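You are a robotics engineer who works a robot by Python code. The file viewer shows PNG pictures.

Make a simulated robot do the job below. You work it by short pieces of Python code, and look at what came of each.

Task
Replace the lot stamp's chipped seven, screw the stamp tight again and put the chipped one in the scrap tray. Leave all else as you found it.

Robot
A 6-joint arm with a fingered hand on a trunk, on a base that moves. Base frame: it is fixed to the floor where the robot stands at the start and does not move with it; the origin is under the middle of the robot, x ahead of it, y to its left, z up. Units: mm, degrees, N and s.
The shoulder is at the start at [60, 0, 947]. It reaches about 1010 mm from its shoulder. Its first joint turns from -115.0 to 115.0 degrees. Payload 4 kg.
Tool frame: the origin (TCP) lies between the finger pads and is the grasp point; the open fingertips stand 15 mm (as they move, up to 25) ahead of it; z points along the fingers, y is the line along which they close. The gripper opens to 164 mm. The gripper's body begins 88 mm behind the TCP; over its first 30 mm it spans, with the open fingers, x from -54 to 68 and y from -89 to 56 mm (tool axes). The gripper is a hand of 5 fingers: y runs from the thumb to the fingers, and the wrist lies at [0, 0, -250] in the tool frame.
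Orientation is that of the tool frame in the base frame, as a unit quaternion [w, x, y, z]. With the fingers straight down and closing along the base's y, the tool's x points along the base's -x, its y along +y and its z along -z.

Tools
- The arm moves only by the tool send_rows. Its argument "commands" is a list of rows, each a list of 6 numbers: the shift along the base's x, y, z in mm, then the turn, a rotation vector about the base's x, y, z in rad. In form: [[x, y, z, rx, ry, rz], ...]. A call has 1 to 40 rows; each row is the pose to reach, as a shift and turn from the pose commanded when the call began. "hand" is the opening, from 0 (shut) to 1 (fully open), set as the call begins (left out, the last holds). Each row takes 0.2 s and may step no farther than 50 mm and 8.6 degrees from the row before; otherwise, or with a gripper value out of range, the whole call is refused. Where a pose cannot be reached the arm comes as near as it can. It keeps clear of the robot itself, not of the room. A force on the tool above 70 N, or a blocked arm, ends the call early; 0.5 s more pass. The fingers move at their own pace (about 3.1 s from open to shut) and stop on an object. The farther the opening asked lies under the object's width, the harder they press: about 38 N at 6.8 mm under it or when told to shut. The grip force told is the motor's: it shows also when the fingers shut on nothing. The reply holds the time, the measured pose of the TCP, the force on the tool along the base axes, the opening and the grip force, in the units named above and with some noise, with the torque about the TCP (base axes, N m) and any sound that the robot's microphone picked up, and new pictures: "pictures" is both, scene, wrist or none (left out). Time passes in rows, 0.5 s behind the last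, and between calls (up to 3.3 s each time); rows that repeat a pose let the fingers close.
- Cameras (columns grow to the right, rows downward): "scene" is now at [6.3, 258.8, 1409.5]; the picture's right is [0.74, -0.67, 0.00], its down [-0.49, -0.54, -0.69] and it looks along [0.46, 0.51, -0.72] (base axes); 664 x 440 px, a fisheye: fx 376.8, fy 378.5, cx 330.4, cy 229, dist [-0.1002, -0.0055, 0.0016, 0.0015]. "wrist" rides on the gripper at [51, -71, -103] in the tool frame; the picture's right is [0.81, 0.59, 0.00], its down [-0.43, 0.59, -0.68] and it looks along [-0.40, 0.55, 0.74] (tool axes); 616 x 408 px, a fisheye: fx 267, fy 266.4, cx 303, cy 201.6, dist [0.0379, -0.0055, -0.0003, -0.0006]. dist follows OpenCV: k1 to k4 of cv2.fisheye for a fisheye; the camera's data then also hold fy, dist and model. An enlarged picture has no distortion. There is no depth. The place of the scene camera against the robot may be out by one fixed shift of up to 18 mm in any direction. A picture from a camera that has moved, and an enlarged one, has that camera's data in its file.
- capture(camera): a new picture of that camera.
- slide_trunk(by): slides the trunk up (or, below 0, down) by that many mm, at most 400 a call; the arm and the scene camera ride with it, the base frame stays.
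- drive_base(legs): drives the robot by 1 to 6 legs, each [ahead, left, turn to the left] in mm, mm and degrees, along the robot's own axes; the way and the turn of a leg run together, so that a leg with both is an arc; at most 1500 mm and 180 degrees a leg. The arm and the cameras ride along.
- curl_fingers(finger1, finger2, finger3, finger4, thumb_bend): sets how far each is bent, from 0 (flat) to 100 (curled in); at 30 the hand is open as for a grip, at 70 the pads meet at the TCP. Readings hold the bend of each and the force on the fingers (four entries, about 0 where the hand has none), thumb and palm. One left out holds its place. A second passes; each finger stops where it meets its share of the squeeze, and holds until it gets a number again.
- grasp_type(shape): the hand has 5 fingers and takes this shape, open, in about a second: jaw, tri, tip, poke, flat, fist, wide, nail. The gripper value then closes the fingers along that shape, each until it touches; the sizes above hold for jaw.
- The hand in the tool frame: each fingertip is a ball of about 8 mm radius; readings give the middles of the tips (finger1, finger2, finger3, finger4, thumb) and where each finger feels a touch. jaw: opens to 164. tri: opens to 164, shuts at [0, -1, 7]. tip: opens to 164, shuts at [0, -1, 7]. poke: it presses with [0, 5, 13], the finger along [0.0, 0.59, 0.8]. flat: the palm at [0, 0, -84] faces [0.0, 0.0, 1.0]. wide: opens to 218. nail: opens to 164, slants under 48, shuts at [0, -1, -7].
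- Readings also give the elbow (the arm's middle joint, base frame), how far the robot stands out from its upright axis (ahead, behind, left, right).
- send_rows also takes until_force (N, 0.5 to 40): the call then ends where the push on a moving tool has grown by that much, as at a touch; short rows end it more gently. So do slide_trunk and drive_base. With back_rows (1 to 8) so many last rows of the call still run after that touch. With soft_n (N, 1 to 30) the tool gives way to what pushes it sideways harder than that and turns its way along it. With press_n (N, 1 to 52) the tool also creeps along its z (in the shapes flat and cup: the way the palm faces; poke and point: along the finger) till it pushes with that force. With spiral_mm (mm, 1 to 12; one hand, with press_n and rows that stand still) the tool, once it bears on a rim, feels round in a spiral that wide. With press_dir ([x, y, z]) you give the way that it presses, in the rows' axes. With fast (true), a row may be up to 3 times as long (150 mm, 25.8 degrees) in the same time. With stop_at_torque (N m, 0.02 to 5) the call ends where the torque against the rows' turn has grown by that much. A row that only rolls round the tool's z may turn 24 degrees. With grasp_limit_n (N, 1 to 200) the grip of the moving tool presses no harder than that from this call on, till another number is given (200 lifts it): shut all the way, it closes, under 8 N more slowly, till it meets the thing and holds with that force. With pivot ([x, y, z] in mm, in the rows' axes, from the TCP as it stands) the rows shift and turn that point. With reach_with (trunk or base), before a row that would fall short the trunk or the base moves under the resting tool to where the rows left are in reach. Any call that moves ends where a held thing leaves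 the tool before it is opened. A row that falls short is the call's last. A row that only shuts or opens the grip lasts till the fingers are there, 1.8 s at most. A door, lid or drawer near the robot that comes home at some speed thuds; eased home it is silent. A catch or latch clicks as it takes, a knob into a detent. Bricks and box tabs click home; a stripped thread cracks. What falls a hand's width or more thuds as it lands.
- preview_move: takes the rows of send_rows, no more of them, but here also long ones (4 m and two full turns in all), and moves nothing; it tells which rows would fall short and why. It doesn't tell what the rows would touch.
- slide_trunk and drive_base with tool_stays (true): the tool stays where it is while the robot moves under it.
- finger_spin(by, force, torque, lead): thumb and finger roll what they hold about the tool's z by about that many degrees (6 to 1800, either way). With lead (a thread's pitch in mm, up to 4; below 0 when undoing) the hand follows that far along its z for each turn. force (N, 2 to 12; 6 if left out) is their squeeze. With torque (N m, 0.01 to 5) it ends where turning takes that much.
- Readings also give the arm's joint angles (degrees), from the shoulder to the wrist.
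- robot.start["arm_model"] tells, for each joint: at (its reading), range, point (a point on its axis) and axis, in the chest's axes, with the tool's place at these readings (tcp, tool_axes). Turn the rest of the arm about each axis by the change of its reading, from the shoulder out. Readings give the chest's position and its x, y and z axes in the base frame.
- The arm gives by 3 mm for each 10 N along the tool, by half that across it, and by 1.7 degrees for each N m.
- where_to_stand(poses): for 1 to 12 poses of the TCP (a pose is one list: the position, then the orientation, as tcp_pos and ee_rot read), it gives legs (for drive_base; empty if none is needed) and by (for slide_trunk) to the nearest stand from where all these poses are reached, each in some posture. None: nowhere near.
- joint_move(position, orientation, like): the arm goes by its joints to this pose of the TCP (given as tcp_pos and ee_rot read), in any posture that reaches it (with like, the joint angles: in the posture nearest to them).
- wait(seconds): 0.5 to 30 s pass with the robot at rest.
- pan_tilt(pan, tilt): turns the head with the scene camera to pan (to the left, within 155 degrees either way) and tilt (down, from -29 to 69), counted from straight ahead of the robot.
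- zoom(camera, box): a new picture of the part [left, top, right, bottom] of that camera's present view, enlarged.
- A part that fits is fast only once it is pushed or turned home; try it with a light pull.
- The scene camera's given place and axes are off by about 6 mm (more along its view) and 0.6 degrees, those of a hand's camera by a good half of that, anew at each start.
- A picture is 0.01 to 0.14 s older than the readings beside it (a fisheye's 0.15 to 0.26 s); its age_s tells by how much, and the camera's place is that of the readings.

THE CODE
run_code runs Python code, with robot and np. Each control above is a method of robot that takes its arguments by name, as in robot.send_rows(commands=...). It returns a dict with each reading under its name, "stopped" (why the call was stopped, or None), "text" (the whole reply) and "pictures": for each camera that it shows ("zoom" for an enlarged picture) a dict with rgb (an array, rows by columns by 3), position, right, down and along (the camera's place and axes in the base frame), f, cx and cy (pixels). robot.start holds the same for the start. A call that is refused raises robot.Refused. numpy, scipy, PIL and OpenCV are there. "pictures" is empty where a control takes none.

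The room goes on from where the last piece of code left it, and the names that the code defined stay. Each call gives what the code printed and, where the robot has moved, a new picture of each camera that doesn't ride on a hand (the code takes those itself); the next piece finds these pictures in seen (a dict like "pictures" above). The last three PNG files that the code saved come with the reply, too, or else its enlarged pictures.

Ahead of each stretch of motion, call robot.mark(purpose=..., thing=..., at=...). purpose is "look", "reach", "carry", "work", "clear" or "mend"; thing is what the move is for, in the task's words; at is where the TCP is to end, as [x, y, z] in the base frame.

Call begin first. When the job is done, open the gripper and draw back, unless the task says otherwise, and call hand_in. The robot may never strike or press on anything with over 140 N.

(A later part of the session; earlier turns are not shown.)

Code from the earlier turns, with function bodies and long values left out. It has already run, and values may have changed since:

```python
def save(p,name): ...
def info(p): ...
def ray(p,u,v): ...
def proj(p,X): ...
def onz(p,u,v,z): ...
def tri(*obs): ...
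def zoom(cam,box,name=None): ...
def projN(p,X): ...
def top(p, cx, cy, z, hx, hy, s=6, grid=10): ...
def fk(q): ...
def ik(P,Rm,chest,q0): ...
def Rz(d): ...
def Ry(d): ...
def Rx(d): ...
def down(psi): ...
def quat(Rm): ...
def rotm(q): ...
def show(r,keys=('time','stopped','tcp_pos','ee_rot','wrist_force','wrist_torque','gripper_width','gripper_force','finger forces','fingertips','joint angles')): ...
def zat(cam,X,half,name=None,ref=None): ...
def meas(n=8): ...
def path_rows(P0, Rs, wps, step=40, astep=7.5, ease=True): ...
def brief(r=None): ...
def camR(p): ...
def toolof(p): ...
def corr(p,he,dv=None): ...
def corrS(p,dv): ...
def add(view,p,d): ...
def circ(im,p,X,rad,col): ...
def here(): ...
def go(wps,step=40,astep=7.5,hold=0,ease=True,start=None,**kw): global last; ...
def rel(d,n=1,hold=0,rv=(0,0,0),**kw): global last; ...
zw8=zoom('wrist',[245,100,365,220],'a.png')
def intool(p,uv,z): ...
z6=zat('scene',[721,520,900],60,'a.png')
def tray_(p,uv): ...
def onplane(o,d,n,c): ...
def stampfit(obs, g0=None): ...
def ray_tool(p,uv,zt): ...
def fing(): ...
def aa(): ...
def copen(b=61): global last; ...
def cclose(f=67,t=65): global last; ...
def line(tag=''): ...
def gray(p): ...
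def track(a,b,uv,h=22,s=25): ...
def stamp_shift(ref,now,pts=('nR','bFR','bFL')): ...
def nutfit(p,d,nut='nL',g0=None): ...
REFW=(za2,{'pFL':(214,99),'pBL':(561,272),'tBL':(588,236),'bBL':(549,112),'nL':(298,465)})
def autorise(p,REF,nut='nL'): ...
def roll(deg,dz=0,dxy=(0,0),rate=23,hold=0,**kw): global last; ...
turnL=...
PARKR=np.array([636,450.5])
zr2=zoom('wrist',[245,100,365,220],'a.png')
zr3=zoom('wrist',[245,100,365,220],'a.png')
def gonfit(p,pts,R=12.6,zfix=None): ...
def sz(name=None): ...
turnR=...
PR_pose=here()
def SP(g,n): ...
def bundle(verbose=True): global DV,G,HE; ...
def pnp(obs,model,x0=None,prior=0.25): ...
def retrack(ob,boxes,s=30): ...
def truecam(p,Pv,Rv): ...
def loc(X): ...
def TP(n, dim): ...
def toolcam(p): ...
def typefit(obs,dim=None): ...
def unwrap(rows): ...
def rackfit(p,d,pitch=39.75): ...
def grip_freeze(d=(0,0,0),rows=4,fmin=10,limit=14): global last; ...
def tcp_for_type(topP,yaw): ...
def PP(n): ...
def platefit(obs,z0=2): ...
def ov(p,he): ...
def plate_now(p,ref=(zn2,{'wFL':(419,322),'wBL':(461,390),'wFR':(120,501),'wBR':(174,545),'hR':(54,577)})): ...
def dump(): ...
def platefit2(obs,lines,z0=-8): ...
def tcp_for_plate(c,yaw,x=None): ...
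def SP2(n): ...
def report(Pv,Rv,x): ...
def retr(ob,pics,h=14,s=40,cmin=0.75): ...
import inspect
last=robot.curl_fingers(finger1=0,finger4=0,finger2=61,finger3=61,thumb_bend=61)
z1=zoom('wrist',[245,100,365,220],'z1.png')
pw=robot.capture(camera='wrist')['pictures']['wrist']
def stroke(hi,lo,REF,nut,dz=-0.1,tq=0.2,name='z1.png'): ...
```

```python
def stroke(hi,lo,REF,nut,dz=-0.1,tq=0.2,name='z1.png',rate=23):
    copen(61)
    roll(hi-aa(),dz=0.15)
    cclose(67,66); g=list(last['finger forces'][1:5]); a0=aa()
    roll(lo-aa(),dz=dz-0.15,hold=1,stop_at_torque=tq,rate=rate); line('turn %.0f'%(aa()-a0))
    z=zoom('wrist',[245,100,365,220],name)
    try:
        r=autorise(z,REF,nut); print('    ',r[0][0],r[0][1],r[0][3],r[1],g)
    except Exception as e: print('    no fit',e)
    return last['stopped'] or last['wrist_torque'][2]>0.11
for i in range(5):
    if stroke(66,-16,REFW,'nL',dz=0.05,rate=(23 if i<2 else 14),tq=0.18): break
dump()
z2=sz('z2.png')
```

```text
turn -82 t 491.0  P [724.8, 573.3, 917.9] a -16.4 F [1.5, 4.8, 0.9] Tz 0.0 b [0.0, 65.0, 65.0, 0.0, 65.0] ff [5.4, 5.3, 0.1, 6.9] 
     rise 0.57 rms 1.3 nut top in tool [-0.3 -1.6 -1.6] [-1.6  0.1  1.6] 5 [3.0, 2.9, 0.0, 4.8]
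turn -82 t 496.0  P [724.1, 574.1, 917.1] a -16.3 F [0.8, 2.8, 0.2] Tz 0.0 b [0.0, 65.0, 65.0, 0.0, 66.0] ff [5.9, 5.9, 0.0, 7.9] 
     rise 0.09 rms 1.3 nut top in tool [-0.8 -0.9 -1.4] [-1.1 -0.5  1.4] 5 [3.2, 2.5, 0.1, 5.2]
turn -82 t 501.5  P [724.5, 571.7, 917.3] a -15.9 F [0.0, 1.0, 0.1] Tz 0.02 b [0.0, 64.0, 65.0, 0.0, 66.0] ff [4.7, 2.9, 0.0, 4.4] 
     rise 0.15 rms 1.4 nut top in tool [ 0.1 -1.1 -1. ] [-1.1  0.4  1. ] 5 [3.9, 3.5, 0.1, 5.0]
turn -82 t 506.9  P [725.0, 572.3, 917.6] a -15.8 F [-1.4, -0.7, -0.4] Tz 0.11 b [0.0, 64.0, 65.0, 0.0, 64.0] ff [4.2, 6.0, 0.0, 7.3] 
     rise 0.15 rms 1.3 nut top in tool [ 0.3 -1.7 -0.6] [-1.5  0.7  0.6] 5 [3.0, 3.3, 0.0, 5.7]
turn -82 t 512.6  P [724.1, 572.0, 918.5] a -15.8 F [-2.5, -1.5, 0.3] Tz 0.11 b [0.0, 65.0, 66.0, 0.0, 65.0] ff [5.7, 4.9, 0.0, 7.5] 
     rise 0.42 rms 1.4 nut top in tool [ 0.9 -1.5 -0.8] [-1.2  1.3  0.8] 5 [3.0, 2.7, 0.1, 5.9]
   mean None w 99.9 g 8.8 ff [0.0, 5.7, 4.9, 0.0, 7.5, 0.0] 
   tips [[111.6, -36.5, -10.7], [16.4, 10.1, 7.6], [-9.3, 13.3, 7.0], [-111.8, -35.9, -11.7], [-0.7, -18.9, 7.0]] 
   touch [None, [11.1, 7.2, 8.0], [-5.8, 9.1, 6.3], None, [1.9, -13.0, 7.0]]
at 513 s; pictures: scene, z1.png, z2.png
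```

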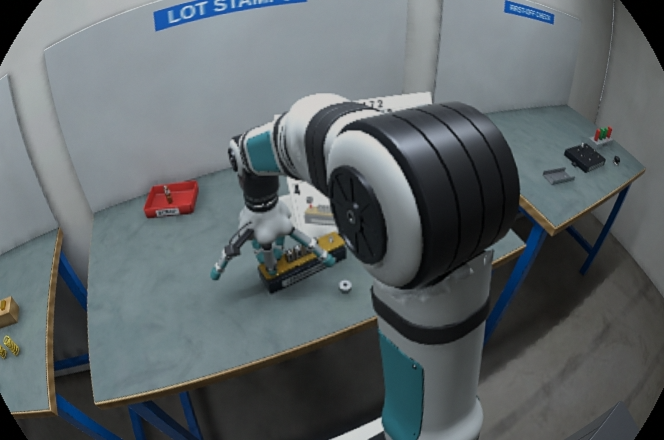

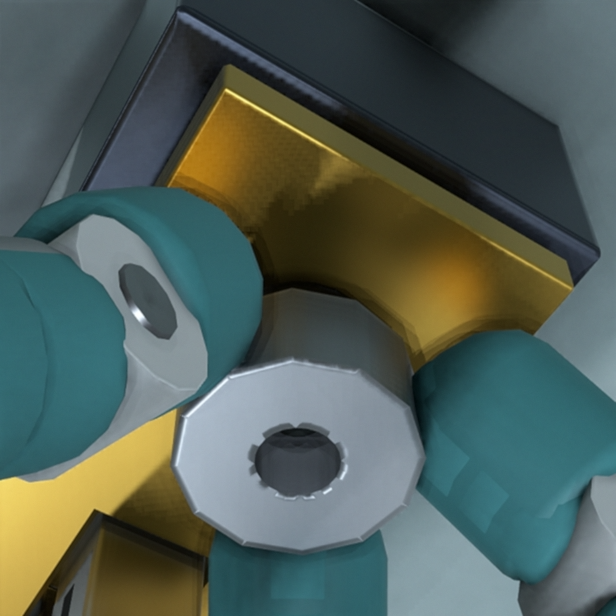

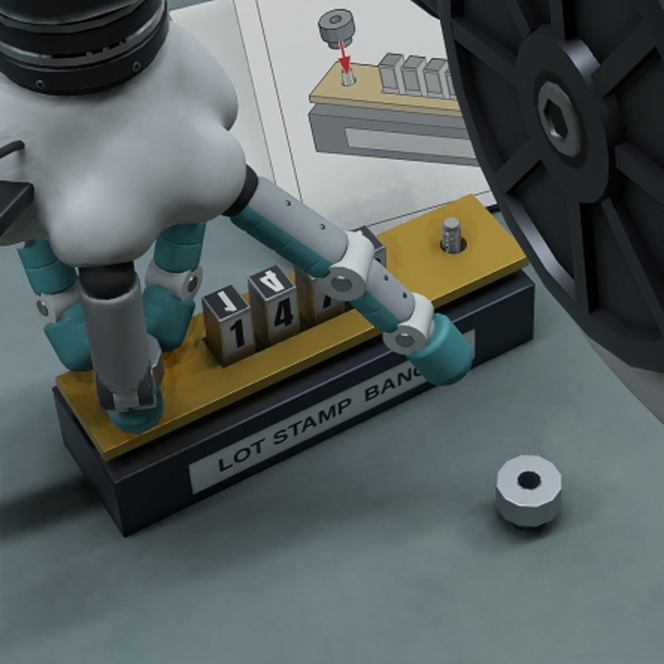

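```python
copen(61); line('open')
zo=zoom('wrist',[245,100,365,220],'z0.png')
roll(45-aa(),dz=0.0,grasp_limit_n=28); line('back')
cclose(71,68); line('close'); dump()
zc=zoom('wrist',[245,100,365,220],'z1.png')
zs0=sz('z2.png')
```

```text
open t 513.5  P [725.0, 572.4, 918.4] a -15.9 F [0.2, -0.5, -0.1] Tz -0.02 b [0.0, 61.0, 61.0, 0.0, 61.0] ff [0.1, 0.0, 0.0, 0.0] 
back t 514.6  P [725.0, 573.6, 918.3] a 45.4 F [-0.7, -0.4, -1.1] Tz 0.01 b [0.0, 61.0, 61.0, 0.0, 61.0] ff [0.0, 0.0, 0.0, 0.0] 
close t 515.8  P [723.2, 571.4, 918.8] a 45.1 F [-3.8, -5.9, 0.6] Tz -0.02 b [0.0, 61.0, 62.0, 0.0, 68.0] ff [6.5, 6.6, 0.1, 17.2] 
   mean [-1.64, -1.56, 1.79] w 100.8 g 15.1 ff [0.0, 6.5, 6.6, 0.1, 17.2, 0.0] 
   tips [[111.6, -36.5, -10.7], [12.4, 17.0, 12.7], [-10.4, 15.6, 12.6], [-111.8, -35.9, -11.7], [-0.1, -14.5, 6.7]] 
   touch [None, [7.6, 14.8, 12.0], [-6.9, 12.0, 11.9], None, [-0.3, -8.7, 6.5]]
at 516 s; pictures: scene, z0.png, z1.png, z2.png
```

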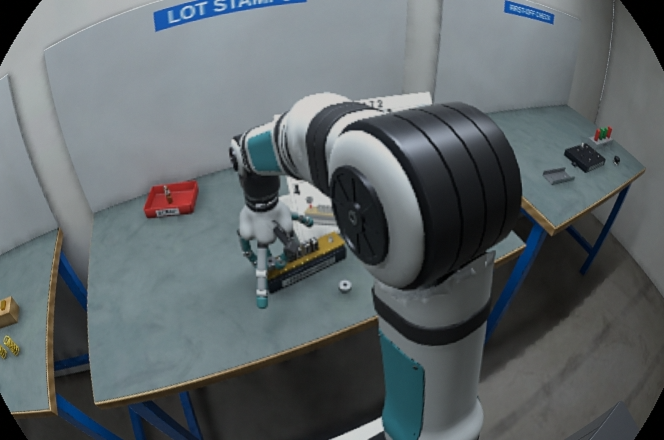

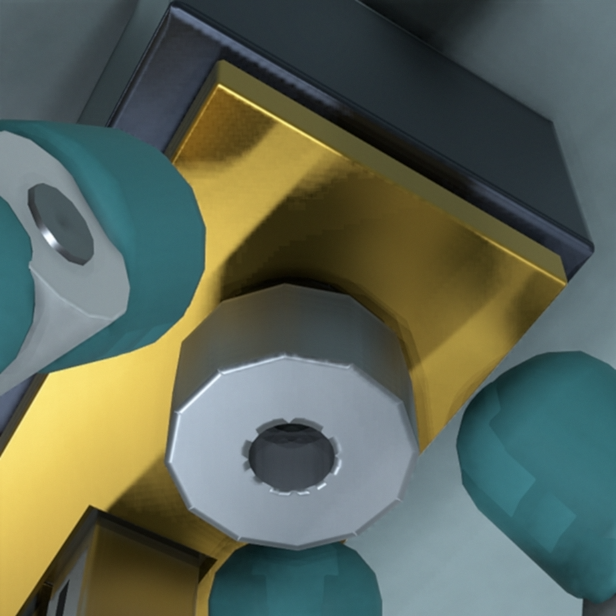

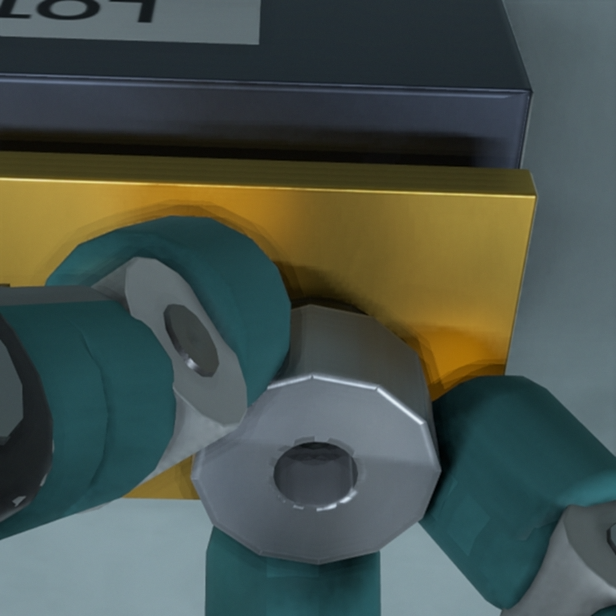

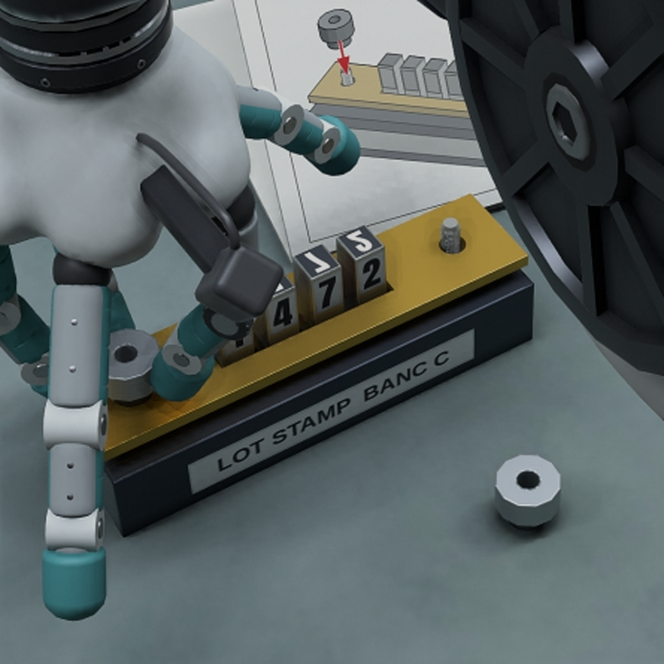

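```python
robot.mark(purpose='work',thing='left thumb nut',at=[724,573,918.5])
roll(-44,rate=4,hold=2,stop_at_torque=0.22); line('tight'); dump(); print(last['wrist_torque'])
zt=zoom('wrist',[245,100,365,220],'z1.png')
zs1=sz('z2.png')
```

```text
tight t 520.0  P [722.0, 573.7, 919.0] a 1.3 F [-4.7, -1.1, 0.8] Tz 0.03 b [0.0, 61.0, 62.0, 0.0, 68.0] ff [4.7, 6.9, 0.0, 15.9] 
   mean [-3.89, -0.62, 1.37] w 100.5 g 14.0 ff [0.1, 4.7, 6.9, 0.0, 15.9, 0.0] 
   tips [[111.6, -36.5, -10.7], [12.7, 13.7, 13.1], [-7.5, 19.2, 11.8], [-111.8, -35.9, -11.7], [0.2, -14.7, 7.3]] 
   touch [None, [10.0, 9.4, 13.4], [-5.5, 13.0, 11.8], None, [-1.0, -10.3, 7.9]]
[0.03, -0.05, 0.03]
at 520 s; pictures: scene, z1.png, z2.png
```

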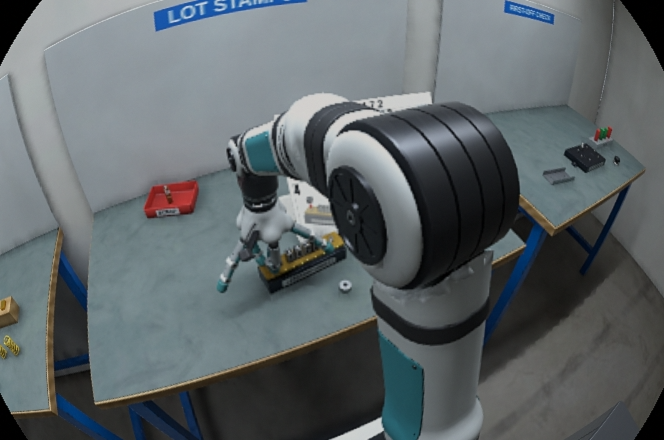

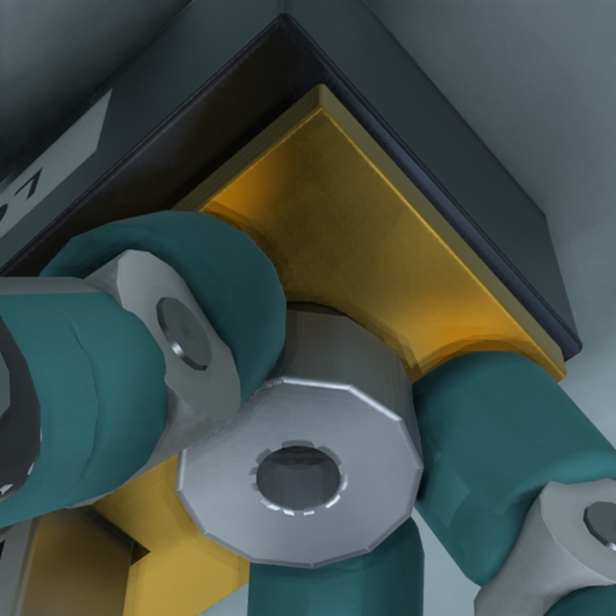

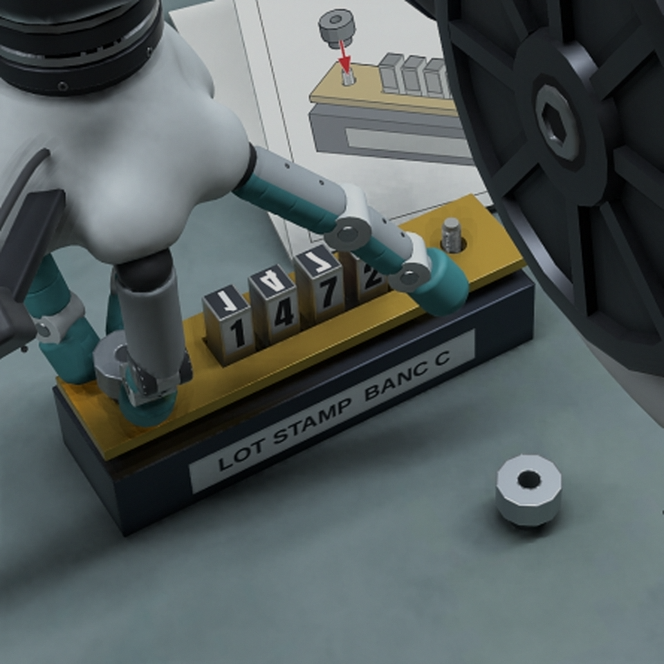

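```python
r=robot.capture(camera='wrist'); print([k for k in r.keys()])
import cv2
from scipy.ndimage import map_coordinates, gaussian_filter
def nutphase(p,uv0,zt=None,R=12.7,show=None):
    """fit a 12-gon (centre, phase, radius) to the top's rim by edge strength; phase in the base frame"""
    q=corr(p,HE); Pt,Rt=toolof(p)
    im=gaussian_filter(p['rgb'].astype(float),(1.2,1.2,0)); gy,gx=np.gradient(im,axis=(0,1)); gm=np.sqrt((gx**2+gy**2).sum(2)); gm=np.minimum(gm,np.percentile(gm,97))
    z=Pt[2]+(1.0 if zt is None else -zt); X0=onz(q,*uv0,z)
    # local homography from the plane to the picture
    src=np.array([[-15,-15],[15,-15],[15,15],[-15,15]],np.float32); dst=np.array([proj(q,X0+[a,b,0]) for a,b in src],np.float32); H=cv2.getPerspectiveTransform(src,dst)
    t=np.linspace(0,1,8,endpoint=False)
    def pts(x):
        a=np.radians(x[3])+np.arange(13)*np.pi/6; V=np.c_[x[0]+x[2]*np.cos(a),x[1]+x[2]*np.sin(a)]
        P=(V[:-1,None]*(1-t[None,:,None])+V[1:,None]*t[None,:,None]).reshape(-1,2); U=np.c_[P,np.ones(len(P))]@H.T; return U[:,:2]/U[:,2:]
    def sc(x):
        U=pts(x); return -map_coordinates(gm,[U[:,1],U[:,0]],order=1,mode='nearest').mean()
    from scipy.optimize import minimize
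    best=None
    for ph in range(0,30,5):
      for r0 in (R-0.4,R,R+0.4):
        s=minimize(sc,[0,0,r0,ph],method='Nelder-Mead',options=dict(initial_simplex=np.array([0,0,r0,ph])+np.vstack([np.zeros(4),np.diag([.3,.3,.2,3])])))
        if best is None or s.fun<best.fun: best=s
    if show:
        o=p['rgb'].copy()
        for u in pts(best.x)[::8]: cv2.circle(o,(int(round(u[0])),int(round(u[1]))),3,(255,0,0),-1)
        save({'rgb':o},show)
    return round(best.x[3]%30,1),np.round(best.x[:3],1),round(-best.fun,1)
print(nutphase(zo,(291,454),show='a.png'),nutphase(zc,(315,472),show='b.png'),nutphase(zt,(299,476),show='c.png'))
```

```text
['stopped', 'text', 'taken', 'pictures']
(np.float64(12.0), array([ 0.1, -0.3, 12.4]), np.float64(20.7)) (np.float64(11.6), array([ 0.4,  0.1, 12.8]), np.float64(16.1)) (np.float64(1.4), array([ 0.4, -0.3, 12.8]), np.float64(14.3))
at 520 s; pictures: a.png, b.png, c.png
```

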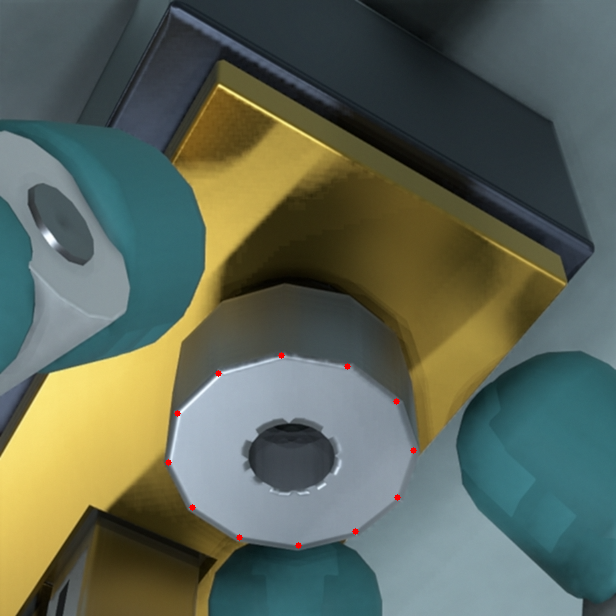

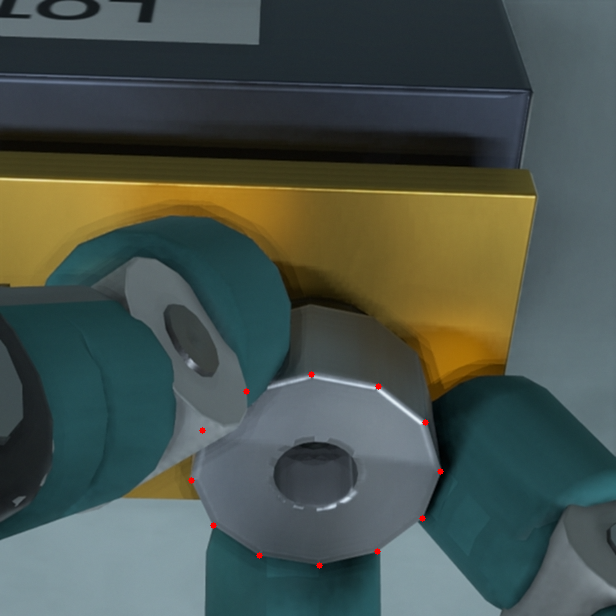

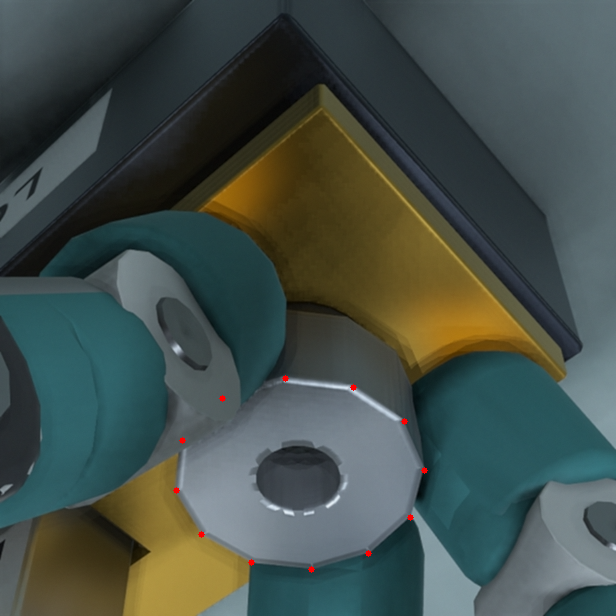

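```python
print(nutfit(zt,{'pFL':(322,107),'tFL':(285,16),'pBL':(565,377),'tBL':(580,347),'bBL':(546,213),'nL':(299,477)}))
print(last['text'][-700:])
roll(-14,rate=7,hold=0,stop_at_torque=0.22); line('step'); dump(); print(last['wrist_torque'])
zu=zoom('wrist',[245,100,365,220],'z1.png')
print(nutphase(zu,(299,476)))
zs1=sz('z2.png')
```

```text
('rise 0.02 rms 2.0 nut top in tool', array([-0.8,  1.1,  0.4]), 'base', array([ 1.1, -0.8, -0.4]), array([732.4, 501.9,   7.3, 853.3]))
bend: [0.0, 61.0, 62.0, 0.0, 68.0]
finger forces: [0.1, 4.7, 6.9, 0.0, 15.9, 0.0]
fingertips: [[111.6, -36.5, -10.7], [12.7, 13.7, 13.1], [-7.5, 19.2, 11.8], [-111.8, -35.9, -11.7], [0.2, -14.7, 7.3]]
touch: [-, [10.0, 9.4, 13.4], [-5.5, 13.0, 11.8], -, [-1.0, -10.3, 7.9]]
joint angles: [-4.1, 11.8, 0.0, 108.3, 0.1, 60.3, 2.7]
elbow: [353.9, 548.9, 1339.5]
joints allow a turn about the tool's z of: [170.0, -170.0]
trunk travel left (down, up): [-529.0, 461.0]
robot x, y, heading: [184.8, 542.4, -0.1]
stands out: [594.0, 342.0, 320.0, 319.0]
chest position: [185.5, 541.6, 1001.8]
chest axes: [[1.0, -0.0032, -0.0005], [0.0032, 1.0, -0.0009], [0.0005, 0.0009, 1.0]]
head pan, tilt: [-25.0, 43.0]
step t 520.9  P [722.6, 573.4, 919.0] a -12.8 F [-3.7, -1.8, 2.9] Tz 0.15 b [0.0, 62.0, 63.0, 0.0, 68.0] ff [4.4, 4.7, 0.1, 10.7] 
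   mean None w 100.4 g 9.8 ff [0.0, 4.4, 4.7, 0.1, 10.7, 0.1] 
   tips [[111.6, -36.5, -10.7], [16.1, 12.8, 13.2], [-3.3, 19.1, 11.0], [-111.8, -35.9, -11.7], [0.2, -15.7, 8.4]] 
   touch [None, [10.6, 8.5, 12.9], [-2.5, 14.2, 10.8], None, [0.9, -12.3, 8.2]]
[-0.02, -0.02, 0.15]
(np.float64(1.9), array([ 1.5,  0.5, 12.8]), np.float64(16.1))
at 521 s; pictures: scene, z1.png, z2.png
```

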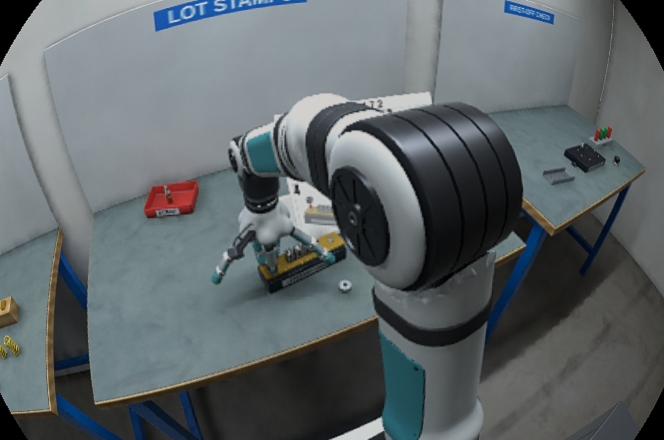

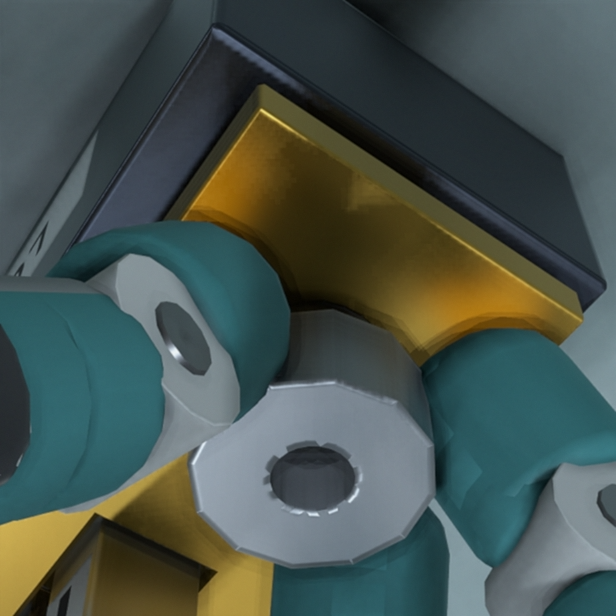

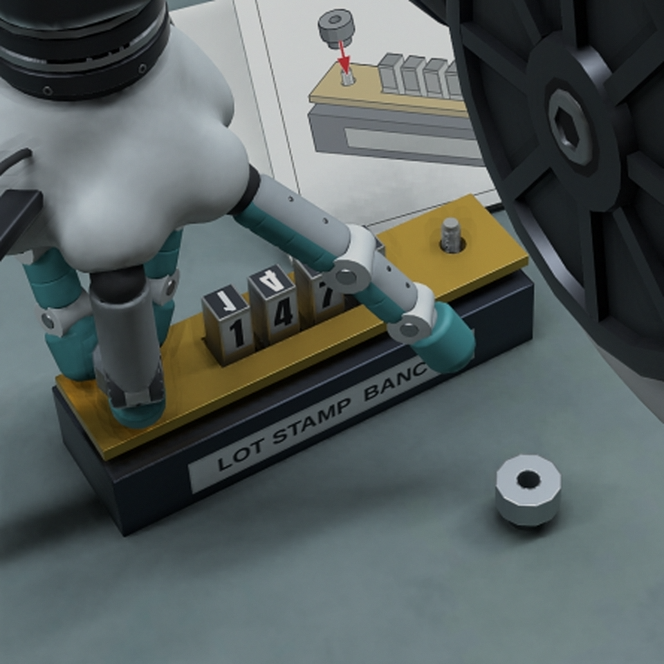

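```python
last=robot.wait(seconds=0.5); line('hold'); dump(); print(last['wrist_torque'])
zv=zoom('wrist',[245,100,365,220],'z1.png')
print(nutphase(zv,(313,478)))
print(autorise(zv,REFW))
save(REFW[0],'ref.png')
print(nutphase(REFW[0],REFW[1]['nL']))
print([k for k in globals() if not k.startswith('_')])
```

```text
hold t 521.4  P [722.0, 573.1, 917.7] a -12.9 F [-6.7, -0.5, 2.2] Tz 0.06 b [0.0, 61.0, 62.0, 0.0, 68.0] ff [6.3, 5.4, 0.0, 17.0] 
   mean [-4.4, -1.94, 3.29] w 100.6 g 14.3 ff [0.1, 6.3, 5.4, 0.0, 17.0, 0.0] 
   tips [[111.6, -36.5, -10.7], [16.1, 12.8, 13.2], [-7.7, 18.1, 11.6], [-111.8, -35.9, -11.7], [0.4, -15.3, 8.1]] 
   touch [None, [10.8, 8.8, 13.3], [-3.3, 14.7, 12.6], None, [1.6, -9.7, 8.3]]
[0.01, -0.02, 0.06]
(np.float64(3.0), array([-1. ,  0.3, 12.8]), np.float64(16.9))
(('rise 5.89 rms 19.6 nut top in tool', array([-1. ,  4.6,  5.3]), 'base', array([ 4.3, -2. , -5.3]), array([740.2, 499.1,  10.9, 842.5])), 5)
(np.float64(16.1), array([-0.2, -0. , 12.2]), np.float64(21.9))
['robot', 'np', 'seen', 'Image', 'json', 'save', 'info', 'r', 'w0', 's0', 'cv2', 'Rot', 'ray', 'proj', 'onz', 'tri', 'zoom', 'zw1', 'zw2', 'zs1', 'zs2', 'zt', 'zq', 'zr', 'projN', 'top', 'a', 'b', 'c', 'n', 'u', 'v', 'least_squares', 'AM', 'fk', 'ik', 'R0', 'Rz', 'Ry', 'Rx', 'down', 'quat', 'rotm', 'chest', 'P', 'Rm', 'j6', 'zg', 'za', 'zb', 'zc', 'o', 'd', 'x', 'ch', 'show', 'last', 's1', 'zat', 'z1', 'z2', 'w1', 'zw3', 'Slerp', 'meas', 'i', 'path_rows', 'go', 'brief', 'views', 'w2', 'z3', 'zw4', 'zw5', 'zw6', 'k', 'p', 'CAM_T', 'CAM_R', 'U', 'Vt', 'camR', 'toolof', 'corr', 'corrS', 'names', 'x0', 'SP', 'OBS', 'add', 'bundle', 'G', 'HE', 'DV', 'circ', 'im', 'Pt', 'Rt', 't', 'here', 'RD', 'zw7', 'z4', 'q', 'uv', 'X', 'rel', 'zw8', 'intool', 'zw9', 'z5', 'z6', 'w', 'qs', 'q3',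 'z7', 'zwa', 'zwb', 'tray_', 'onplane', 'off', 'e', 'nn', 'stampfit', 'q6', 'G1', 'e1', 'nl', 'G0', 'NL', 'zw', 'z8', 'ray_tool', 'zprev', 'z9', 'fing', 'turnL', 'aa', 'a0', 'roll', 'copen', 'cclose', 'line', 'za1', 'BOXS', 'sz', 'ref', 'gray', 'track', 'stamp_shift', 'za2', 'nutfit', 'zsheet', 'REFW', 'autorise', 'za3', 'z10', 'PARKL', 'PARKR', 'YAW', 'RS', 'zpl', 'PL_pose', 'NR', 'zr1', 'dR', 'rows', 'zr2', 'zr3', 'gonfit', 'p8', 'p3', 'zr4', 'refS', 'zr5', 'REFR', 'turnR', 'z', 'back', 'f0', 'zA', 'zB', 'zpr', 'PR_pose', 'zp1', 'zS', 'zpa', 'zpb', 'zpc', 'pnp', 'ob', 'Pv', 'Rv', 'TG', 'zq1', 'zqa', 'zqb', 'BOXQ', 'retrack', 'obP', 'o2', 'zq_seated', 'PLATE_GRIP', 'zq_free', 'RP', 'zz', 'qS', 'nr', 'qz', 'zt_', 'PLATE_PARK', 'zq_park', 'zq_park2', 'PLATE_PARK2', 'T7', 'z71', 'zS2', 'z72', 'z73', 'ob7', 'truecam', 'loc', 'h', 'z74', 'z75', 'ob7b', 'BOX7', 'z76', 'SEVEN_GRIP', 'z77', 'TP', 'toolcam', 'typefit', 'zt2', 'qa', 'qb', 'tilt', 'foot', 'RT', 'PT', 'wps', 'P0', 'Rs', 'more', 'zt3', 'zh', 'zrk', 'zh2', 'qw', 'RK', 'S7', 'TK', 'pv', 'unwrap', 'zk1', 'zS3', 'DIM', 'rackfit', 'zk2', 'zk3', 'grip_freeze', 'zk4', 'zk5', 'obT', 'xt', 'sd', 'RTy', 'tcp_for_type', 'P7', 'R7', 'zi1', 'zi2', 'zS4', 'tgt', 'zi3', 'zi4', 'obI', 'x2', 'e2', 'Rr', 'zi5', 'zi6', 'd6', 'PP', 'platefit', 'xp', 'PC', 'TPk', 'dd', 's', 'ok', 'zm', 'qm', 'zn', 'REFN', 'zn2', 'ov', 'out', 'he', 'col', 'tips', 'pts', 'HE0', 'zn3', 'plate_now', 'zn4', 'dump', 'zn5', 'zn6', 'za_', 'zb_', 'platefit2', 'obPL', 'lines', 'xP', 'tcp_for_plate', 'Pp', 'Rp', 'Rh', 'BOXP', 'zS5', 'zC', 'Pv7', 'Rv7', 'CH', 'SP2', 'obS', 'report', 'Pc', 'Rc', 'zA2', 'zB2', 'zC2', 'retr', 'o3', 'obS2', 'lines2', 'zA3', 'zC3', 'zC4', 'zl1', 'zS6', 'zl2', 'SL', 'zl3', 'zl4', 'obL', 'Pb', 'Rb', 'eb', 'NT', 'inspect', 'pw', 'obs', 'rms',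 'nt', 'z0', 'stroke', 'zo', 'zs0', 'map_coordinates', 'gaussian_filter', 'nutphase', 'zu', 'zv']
at 521 s; pictures: scene, z1.png, ref.png
```

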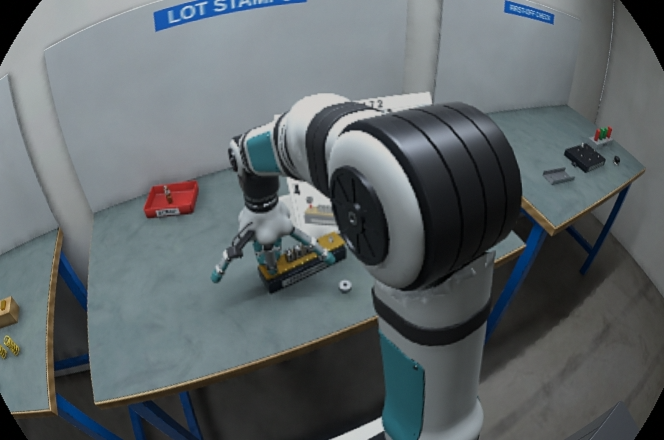

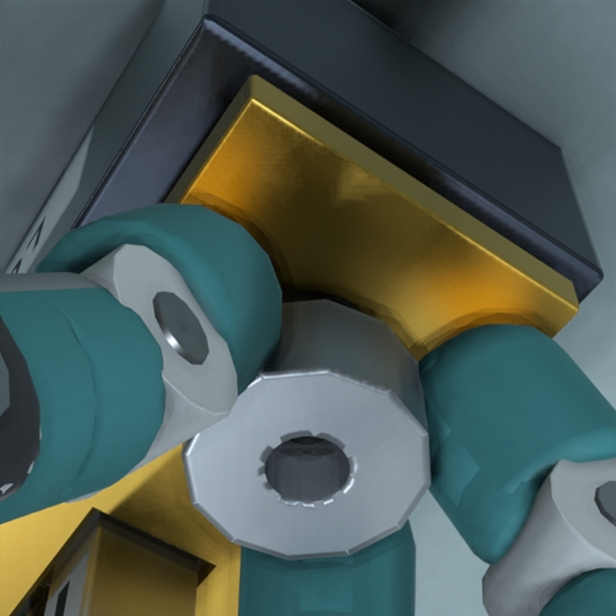

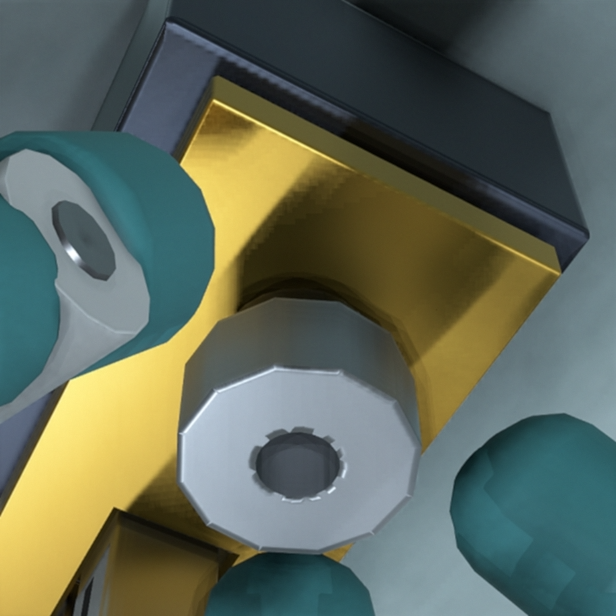

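```python
robot.mark(purpose='work',thing='left thumb nut',at=[724,573,918.5])
copen(60); line('open')
zo=zoom('wrist',[245,100,365,220],'z0.png'); print(nutphase(zo,(293,458)))
roll(30-aa(),dz=0.0,grasp_limit_n=38); line('back')
cclose(72,68); line('close'); dump()
if abs(last['wrist_force'][0])<10 and abs(last['wrist_force'][1])<10 and min(last['finger forces'][1:3])>4:
    roll(-40,rate=10,hold=0,stop_at_torque=0.25); line('tight'); dump(); print(last['wrist_torque'])
zt=zoom('wrist',[245,100,365,220],'z1.png'); print(nutphase(zt,(305,474)))
zs1=sz('z2.png')
```

```text
open t 522.7  P [724.4, 573.9, 917.9] a -12.9 F [-0.3, 1.0, -0.7] Tz -0.02 b [0.0, 58.0, 58.0, 0.0, 60.0] ff [0.0, 0.0, 0.0, 0.0] 
(np.float64(1.6), array([ 0.7, -1.4, 12.5]), np.float64(18.8))
back t 523.7  P [723.2, 573.5, 919.4] a 29.7 F [0.9, 0.5, -0.1] Tz -0.03 b [0.0, 60.0, 60.0, 0.0, 60.0] ff [0.1, 0.0, 0.1, 0.0] 
close t 525.0  P [722.4, 572.5, 918.5] a 29.8 F [-3.3, -2.3, 2.7] Tz 0.06 b [0.0, 62.0, 63.0, 0.0, 67.0] ff [9.6, 10.8, 0.0, 20.0] 
   mean [-1.09, -0.87, 2.32] w 100.4 g 20.4 ff [0.0, 9.6, 10.8, 0.0, 20.0, 0.1] 
   tips [[111.6, -36.5, -10.7], [12.0, 15.7, 11.9], [-10.5, 15.0, 10.0], [-111.8, -35.9, -11.7], [0.8, -15.6, 7.7]] 
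   touch [None, [7.8, 13.0, 12.6], [-6.9, 10.2, 10.3], None, [0.6, -10.1, 6.9]]
tight t 526.2  P [724.0, 573.8, 918.7] a -10.0 F [-2.0, -0.5, 4.1] Tz 0.07 b [0.0, 62.0, 64.0, 0.0, 70.0] ff [5.2, 11.1, 0.0, 15.6] 
   mean None w 100.6 g 15.4 ff [0.0, 5.2, 11.1, 0.0, 15.6, 0.0] 
   tips [[111.6, -36.5, -10.7], [13.7, 12.9, 11.6], [-5.0, 17.5, 9.7], [-111.8, -35.9, -11.7], [0.1, -15.9, 11.1]] 
   touch [None, [10.0, 8.9, 12.1], [-3.9, 13.2, 10.1], None, [-0.2, -10.8, 10.7]]
[-0.02, -0.02, 0.07]
(np.float64(25.7), array([-1.9,  0.7, 12.7]), np.float64(15.8))
at 526 s; pictures: scene, z0.png, z1.png, z2.png
```

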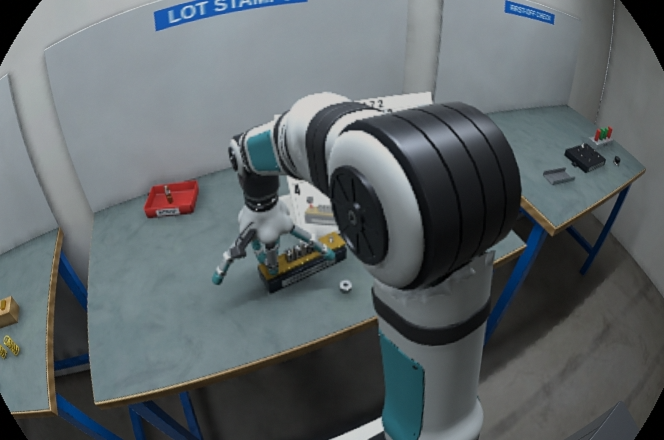

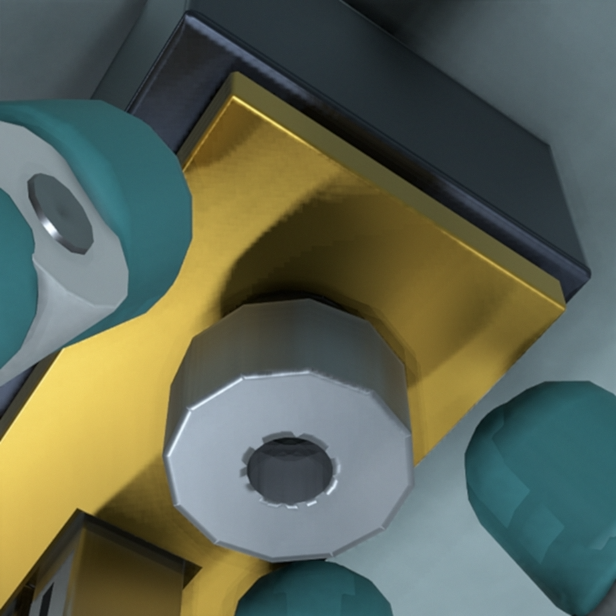

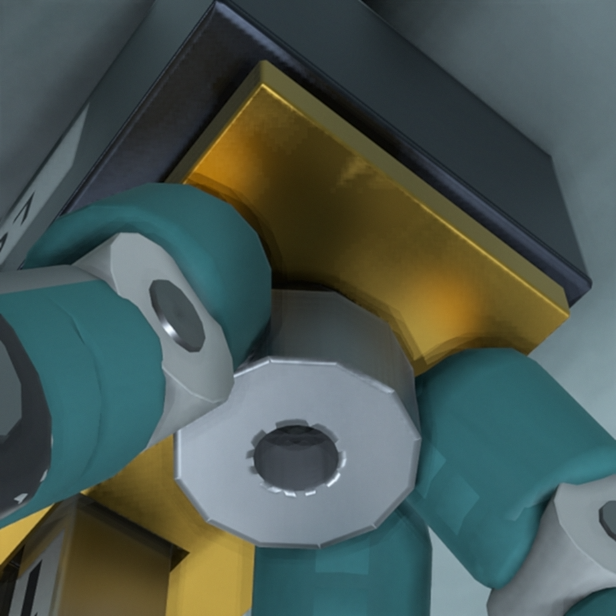

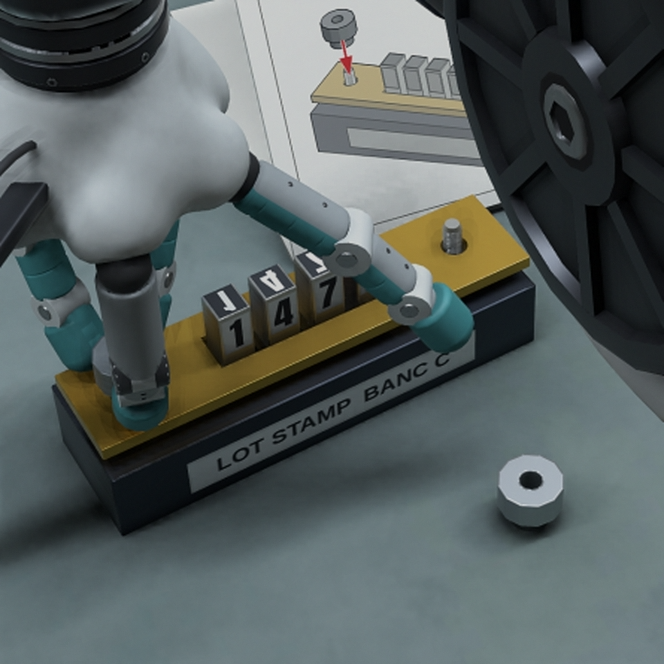

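```python
robot.mark(purpose='clear',thing='left thumb nut',at=[724,573,918.5])
copen(60); line('open')
zo2=zoom('wrist',[245,100,365,220],'z0.png'); print(nutphase(zo2,(293,458)))
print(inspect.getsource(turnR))
pw=robot.capture(camera='wrist')['pictures']['wrist']
zn_=zat('wrist',[636.7,447.8,873.8],25,'z1.png')
print(PARKR,PR_pose)
save(z6,'z6.png')
```

```text
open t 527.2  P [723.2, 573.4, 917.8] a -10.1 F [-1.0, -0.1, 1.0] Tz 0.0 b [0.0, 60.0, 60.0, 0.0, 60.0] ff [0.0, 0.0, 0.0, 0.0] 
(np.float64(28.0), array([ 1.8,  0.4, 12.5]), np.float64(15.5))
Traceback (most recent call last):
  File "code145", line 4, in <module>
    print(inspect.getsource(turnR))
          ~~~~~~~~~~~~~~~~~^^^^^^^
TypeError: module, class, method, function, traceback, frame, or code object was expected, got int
at 527 s; pictures: scene, z0.png
```

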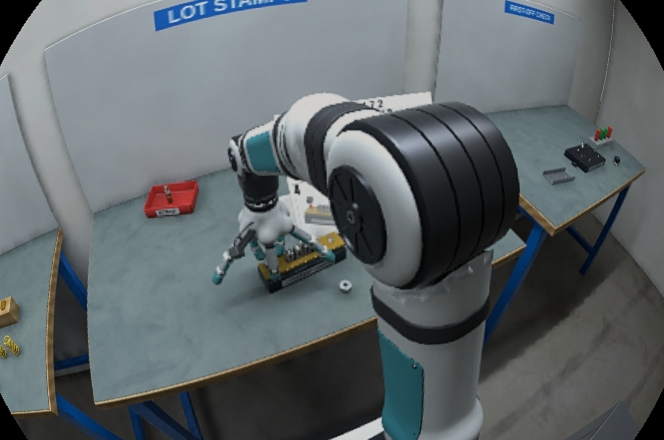

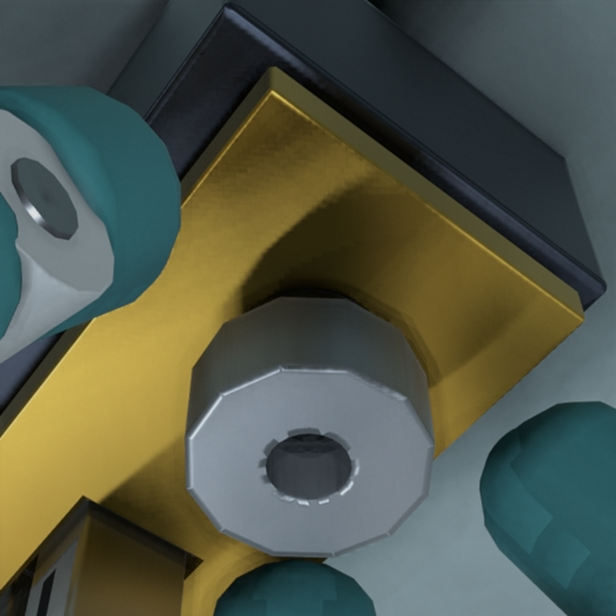

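```python
ims=[]
for n in ['z5','z6','z7','zw8','zw9','zwa','zwb','zr1','zr2','zr3','zr4','zr5']:
    p=globals().get(n)
    if isinstance(p,dict) and 'rgb' in p:
        im_=cv2.resize(p['rgb'],(300,300)); cv2.putText(im_,n,(5,25),0,0.9,(255,0,0),2); ims.append(im_)
while len(ims)%4: ims.append(np.zeros((300,300,3),np.uint8))
save({'rgb':np.vstack([np.hstack(ims[i:i+4]) for i in range(0,len(ims),4)])},'sheet.png')
print(nutfit(zo2,{'pFL':(273,92),'tFL':(227,5),'pBL':(582,319),'tBL':(605,287),'bBL':(564,158),'nL':(309,465)}))
print(PARKR,PR_pose,turnR,turnL)
```

```text
('rise 0.02 rms 1.3 nut top in tool', array([ 1.2, -0. , -0.1]), 'base', array([0.2, 1.2, 0.1]), array([732.8, 502.5,   6.9, 853.1]))
[636.  450.5] (array([637.9, 450.7, 875.4]), array([[-0.1,  1. , -0. ],
       [ 1. ,  0.1, -0. ],
       [-0. , -0. , -1. ]])) 1577 1129.941836491193
at 527 s; pictures: sheet.png
```

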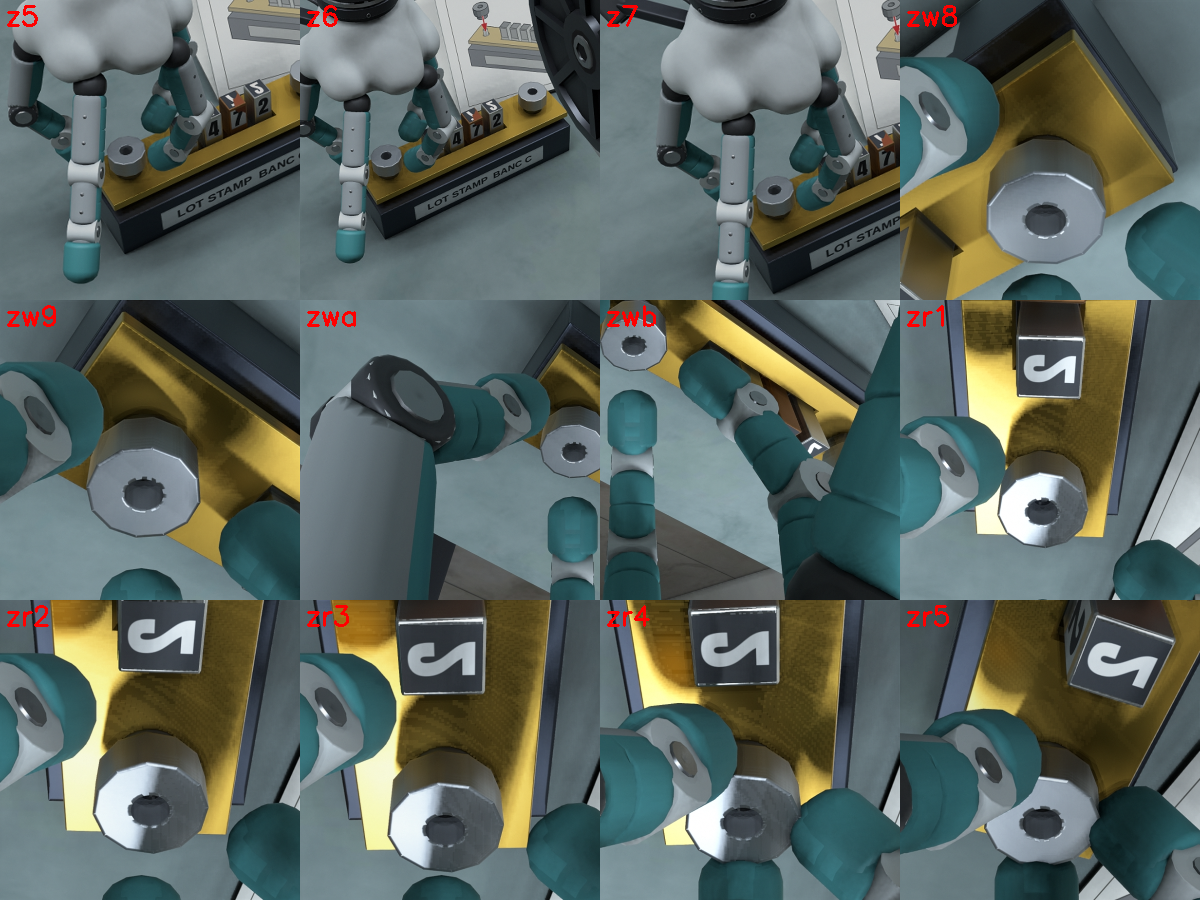

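```python
def bore(p,uv,h=70):
    u,v=uv; c=p['rgb'][v-h:v+h,u-h:u+h].astype(float); c=np.clip(c*1.7,0,255).astype(np.uint8)
    return cv2.resize(c,(400,400),interpolation=cv2.INTER_CUBIC)
save({'rgb':np.vstack([np.hstack([bore(zw8,(300,450)),bore(zo2,(309,465)),bore(zo,(290,470))]),np.hstack([bore(zr2,(309,432)),bore(zr3,(297,472)),bore(zv,(308,468))])])},'bore.png')
save(zw8,'zw8.png')
```

```text
at 527 s; pictures: bore.png, zw8.png
```

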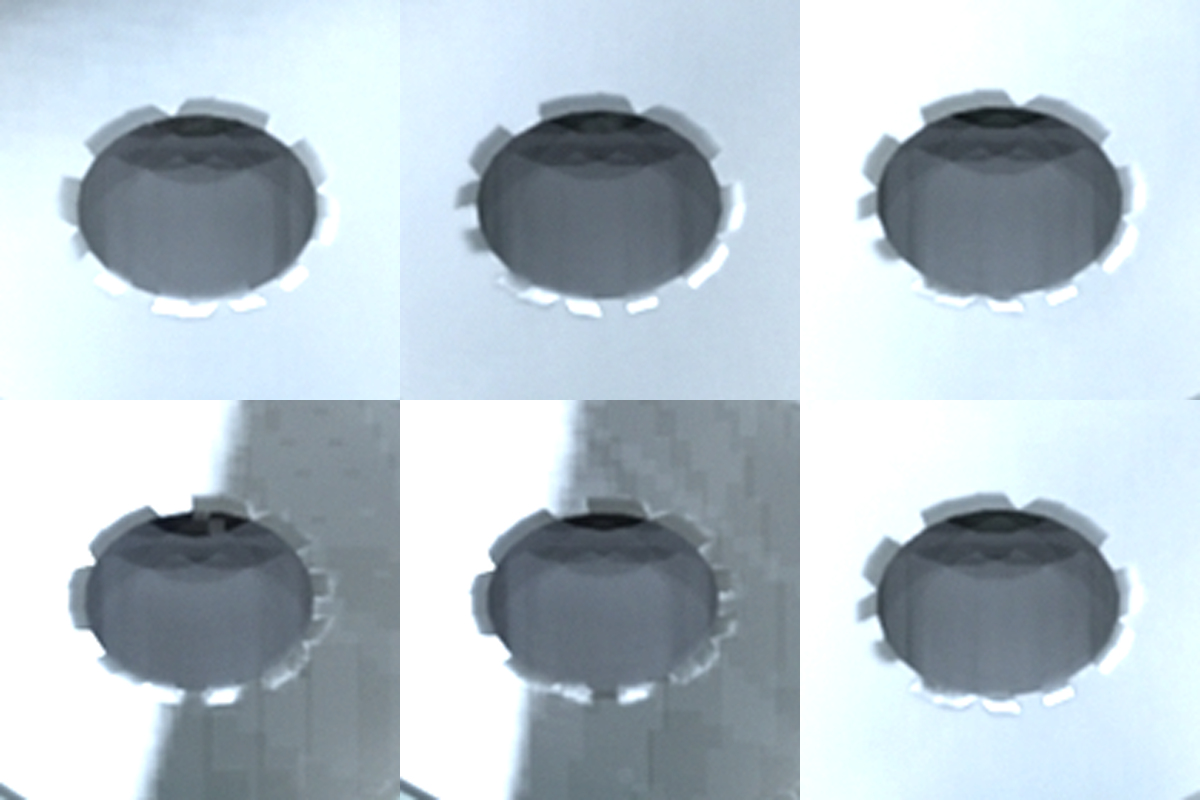

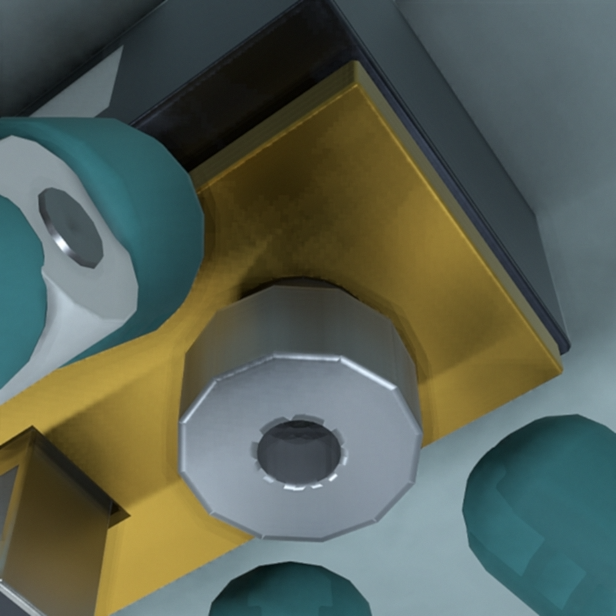

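```python
robot.mark(purpose='reach',thing='right thumb nut',at=[636.7,447.8,872.3])
P0,Rs=here(); print(P0)
RA=down(-90+7)
wps=[(P0+[0,0,26],Rs),(np.array([695,535,957.]),down(-90-4)),(np.array([645,460,935.]),down(-90+6)),(np.array([636.7,447.8,912.]),RA),(np.array([636.7,447.8,896.]),RA)]
go(wps,step=22,hold=2,start=(P0,Rs),hand=0.25,grasp_limit_n=14); line('hover'); dump()
zr6=zoom('wrist',[245,90,365,210],'z1.png')
pw=robot.capture(camera='wrist')['pictures']['wrist']; save(pw,'w.png')
```

```text
[723.6 572.9 917.7]
hover t 530.7  P [637.1, 447.1, 896.1] a 7.0 F [0.2, 0.2, 0.5] Tz 0.0 b [0.0, 60.0, 60.0, 0.0, 60.0] ff [0.0, 0.0, 0.1, 0.0] 
   mean [-0.15, 0.19, 0.05] w 39.8 g 0.0 ff [0.1, 0.0, 0.0, 0.1, 0.0, 0.0] 
   tips [[111.6, -36.5, -10.7], [16.6, 22.6, 7.5], [-15.5, 22.6, 7.5], [-113.4, -37.1, -10.6], [0.1, -29.1, 7.2]] 
   touch None
at 531 s; pictures: scene, z1.png, w.png
```

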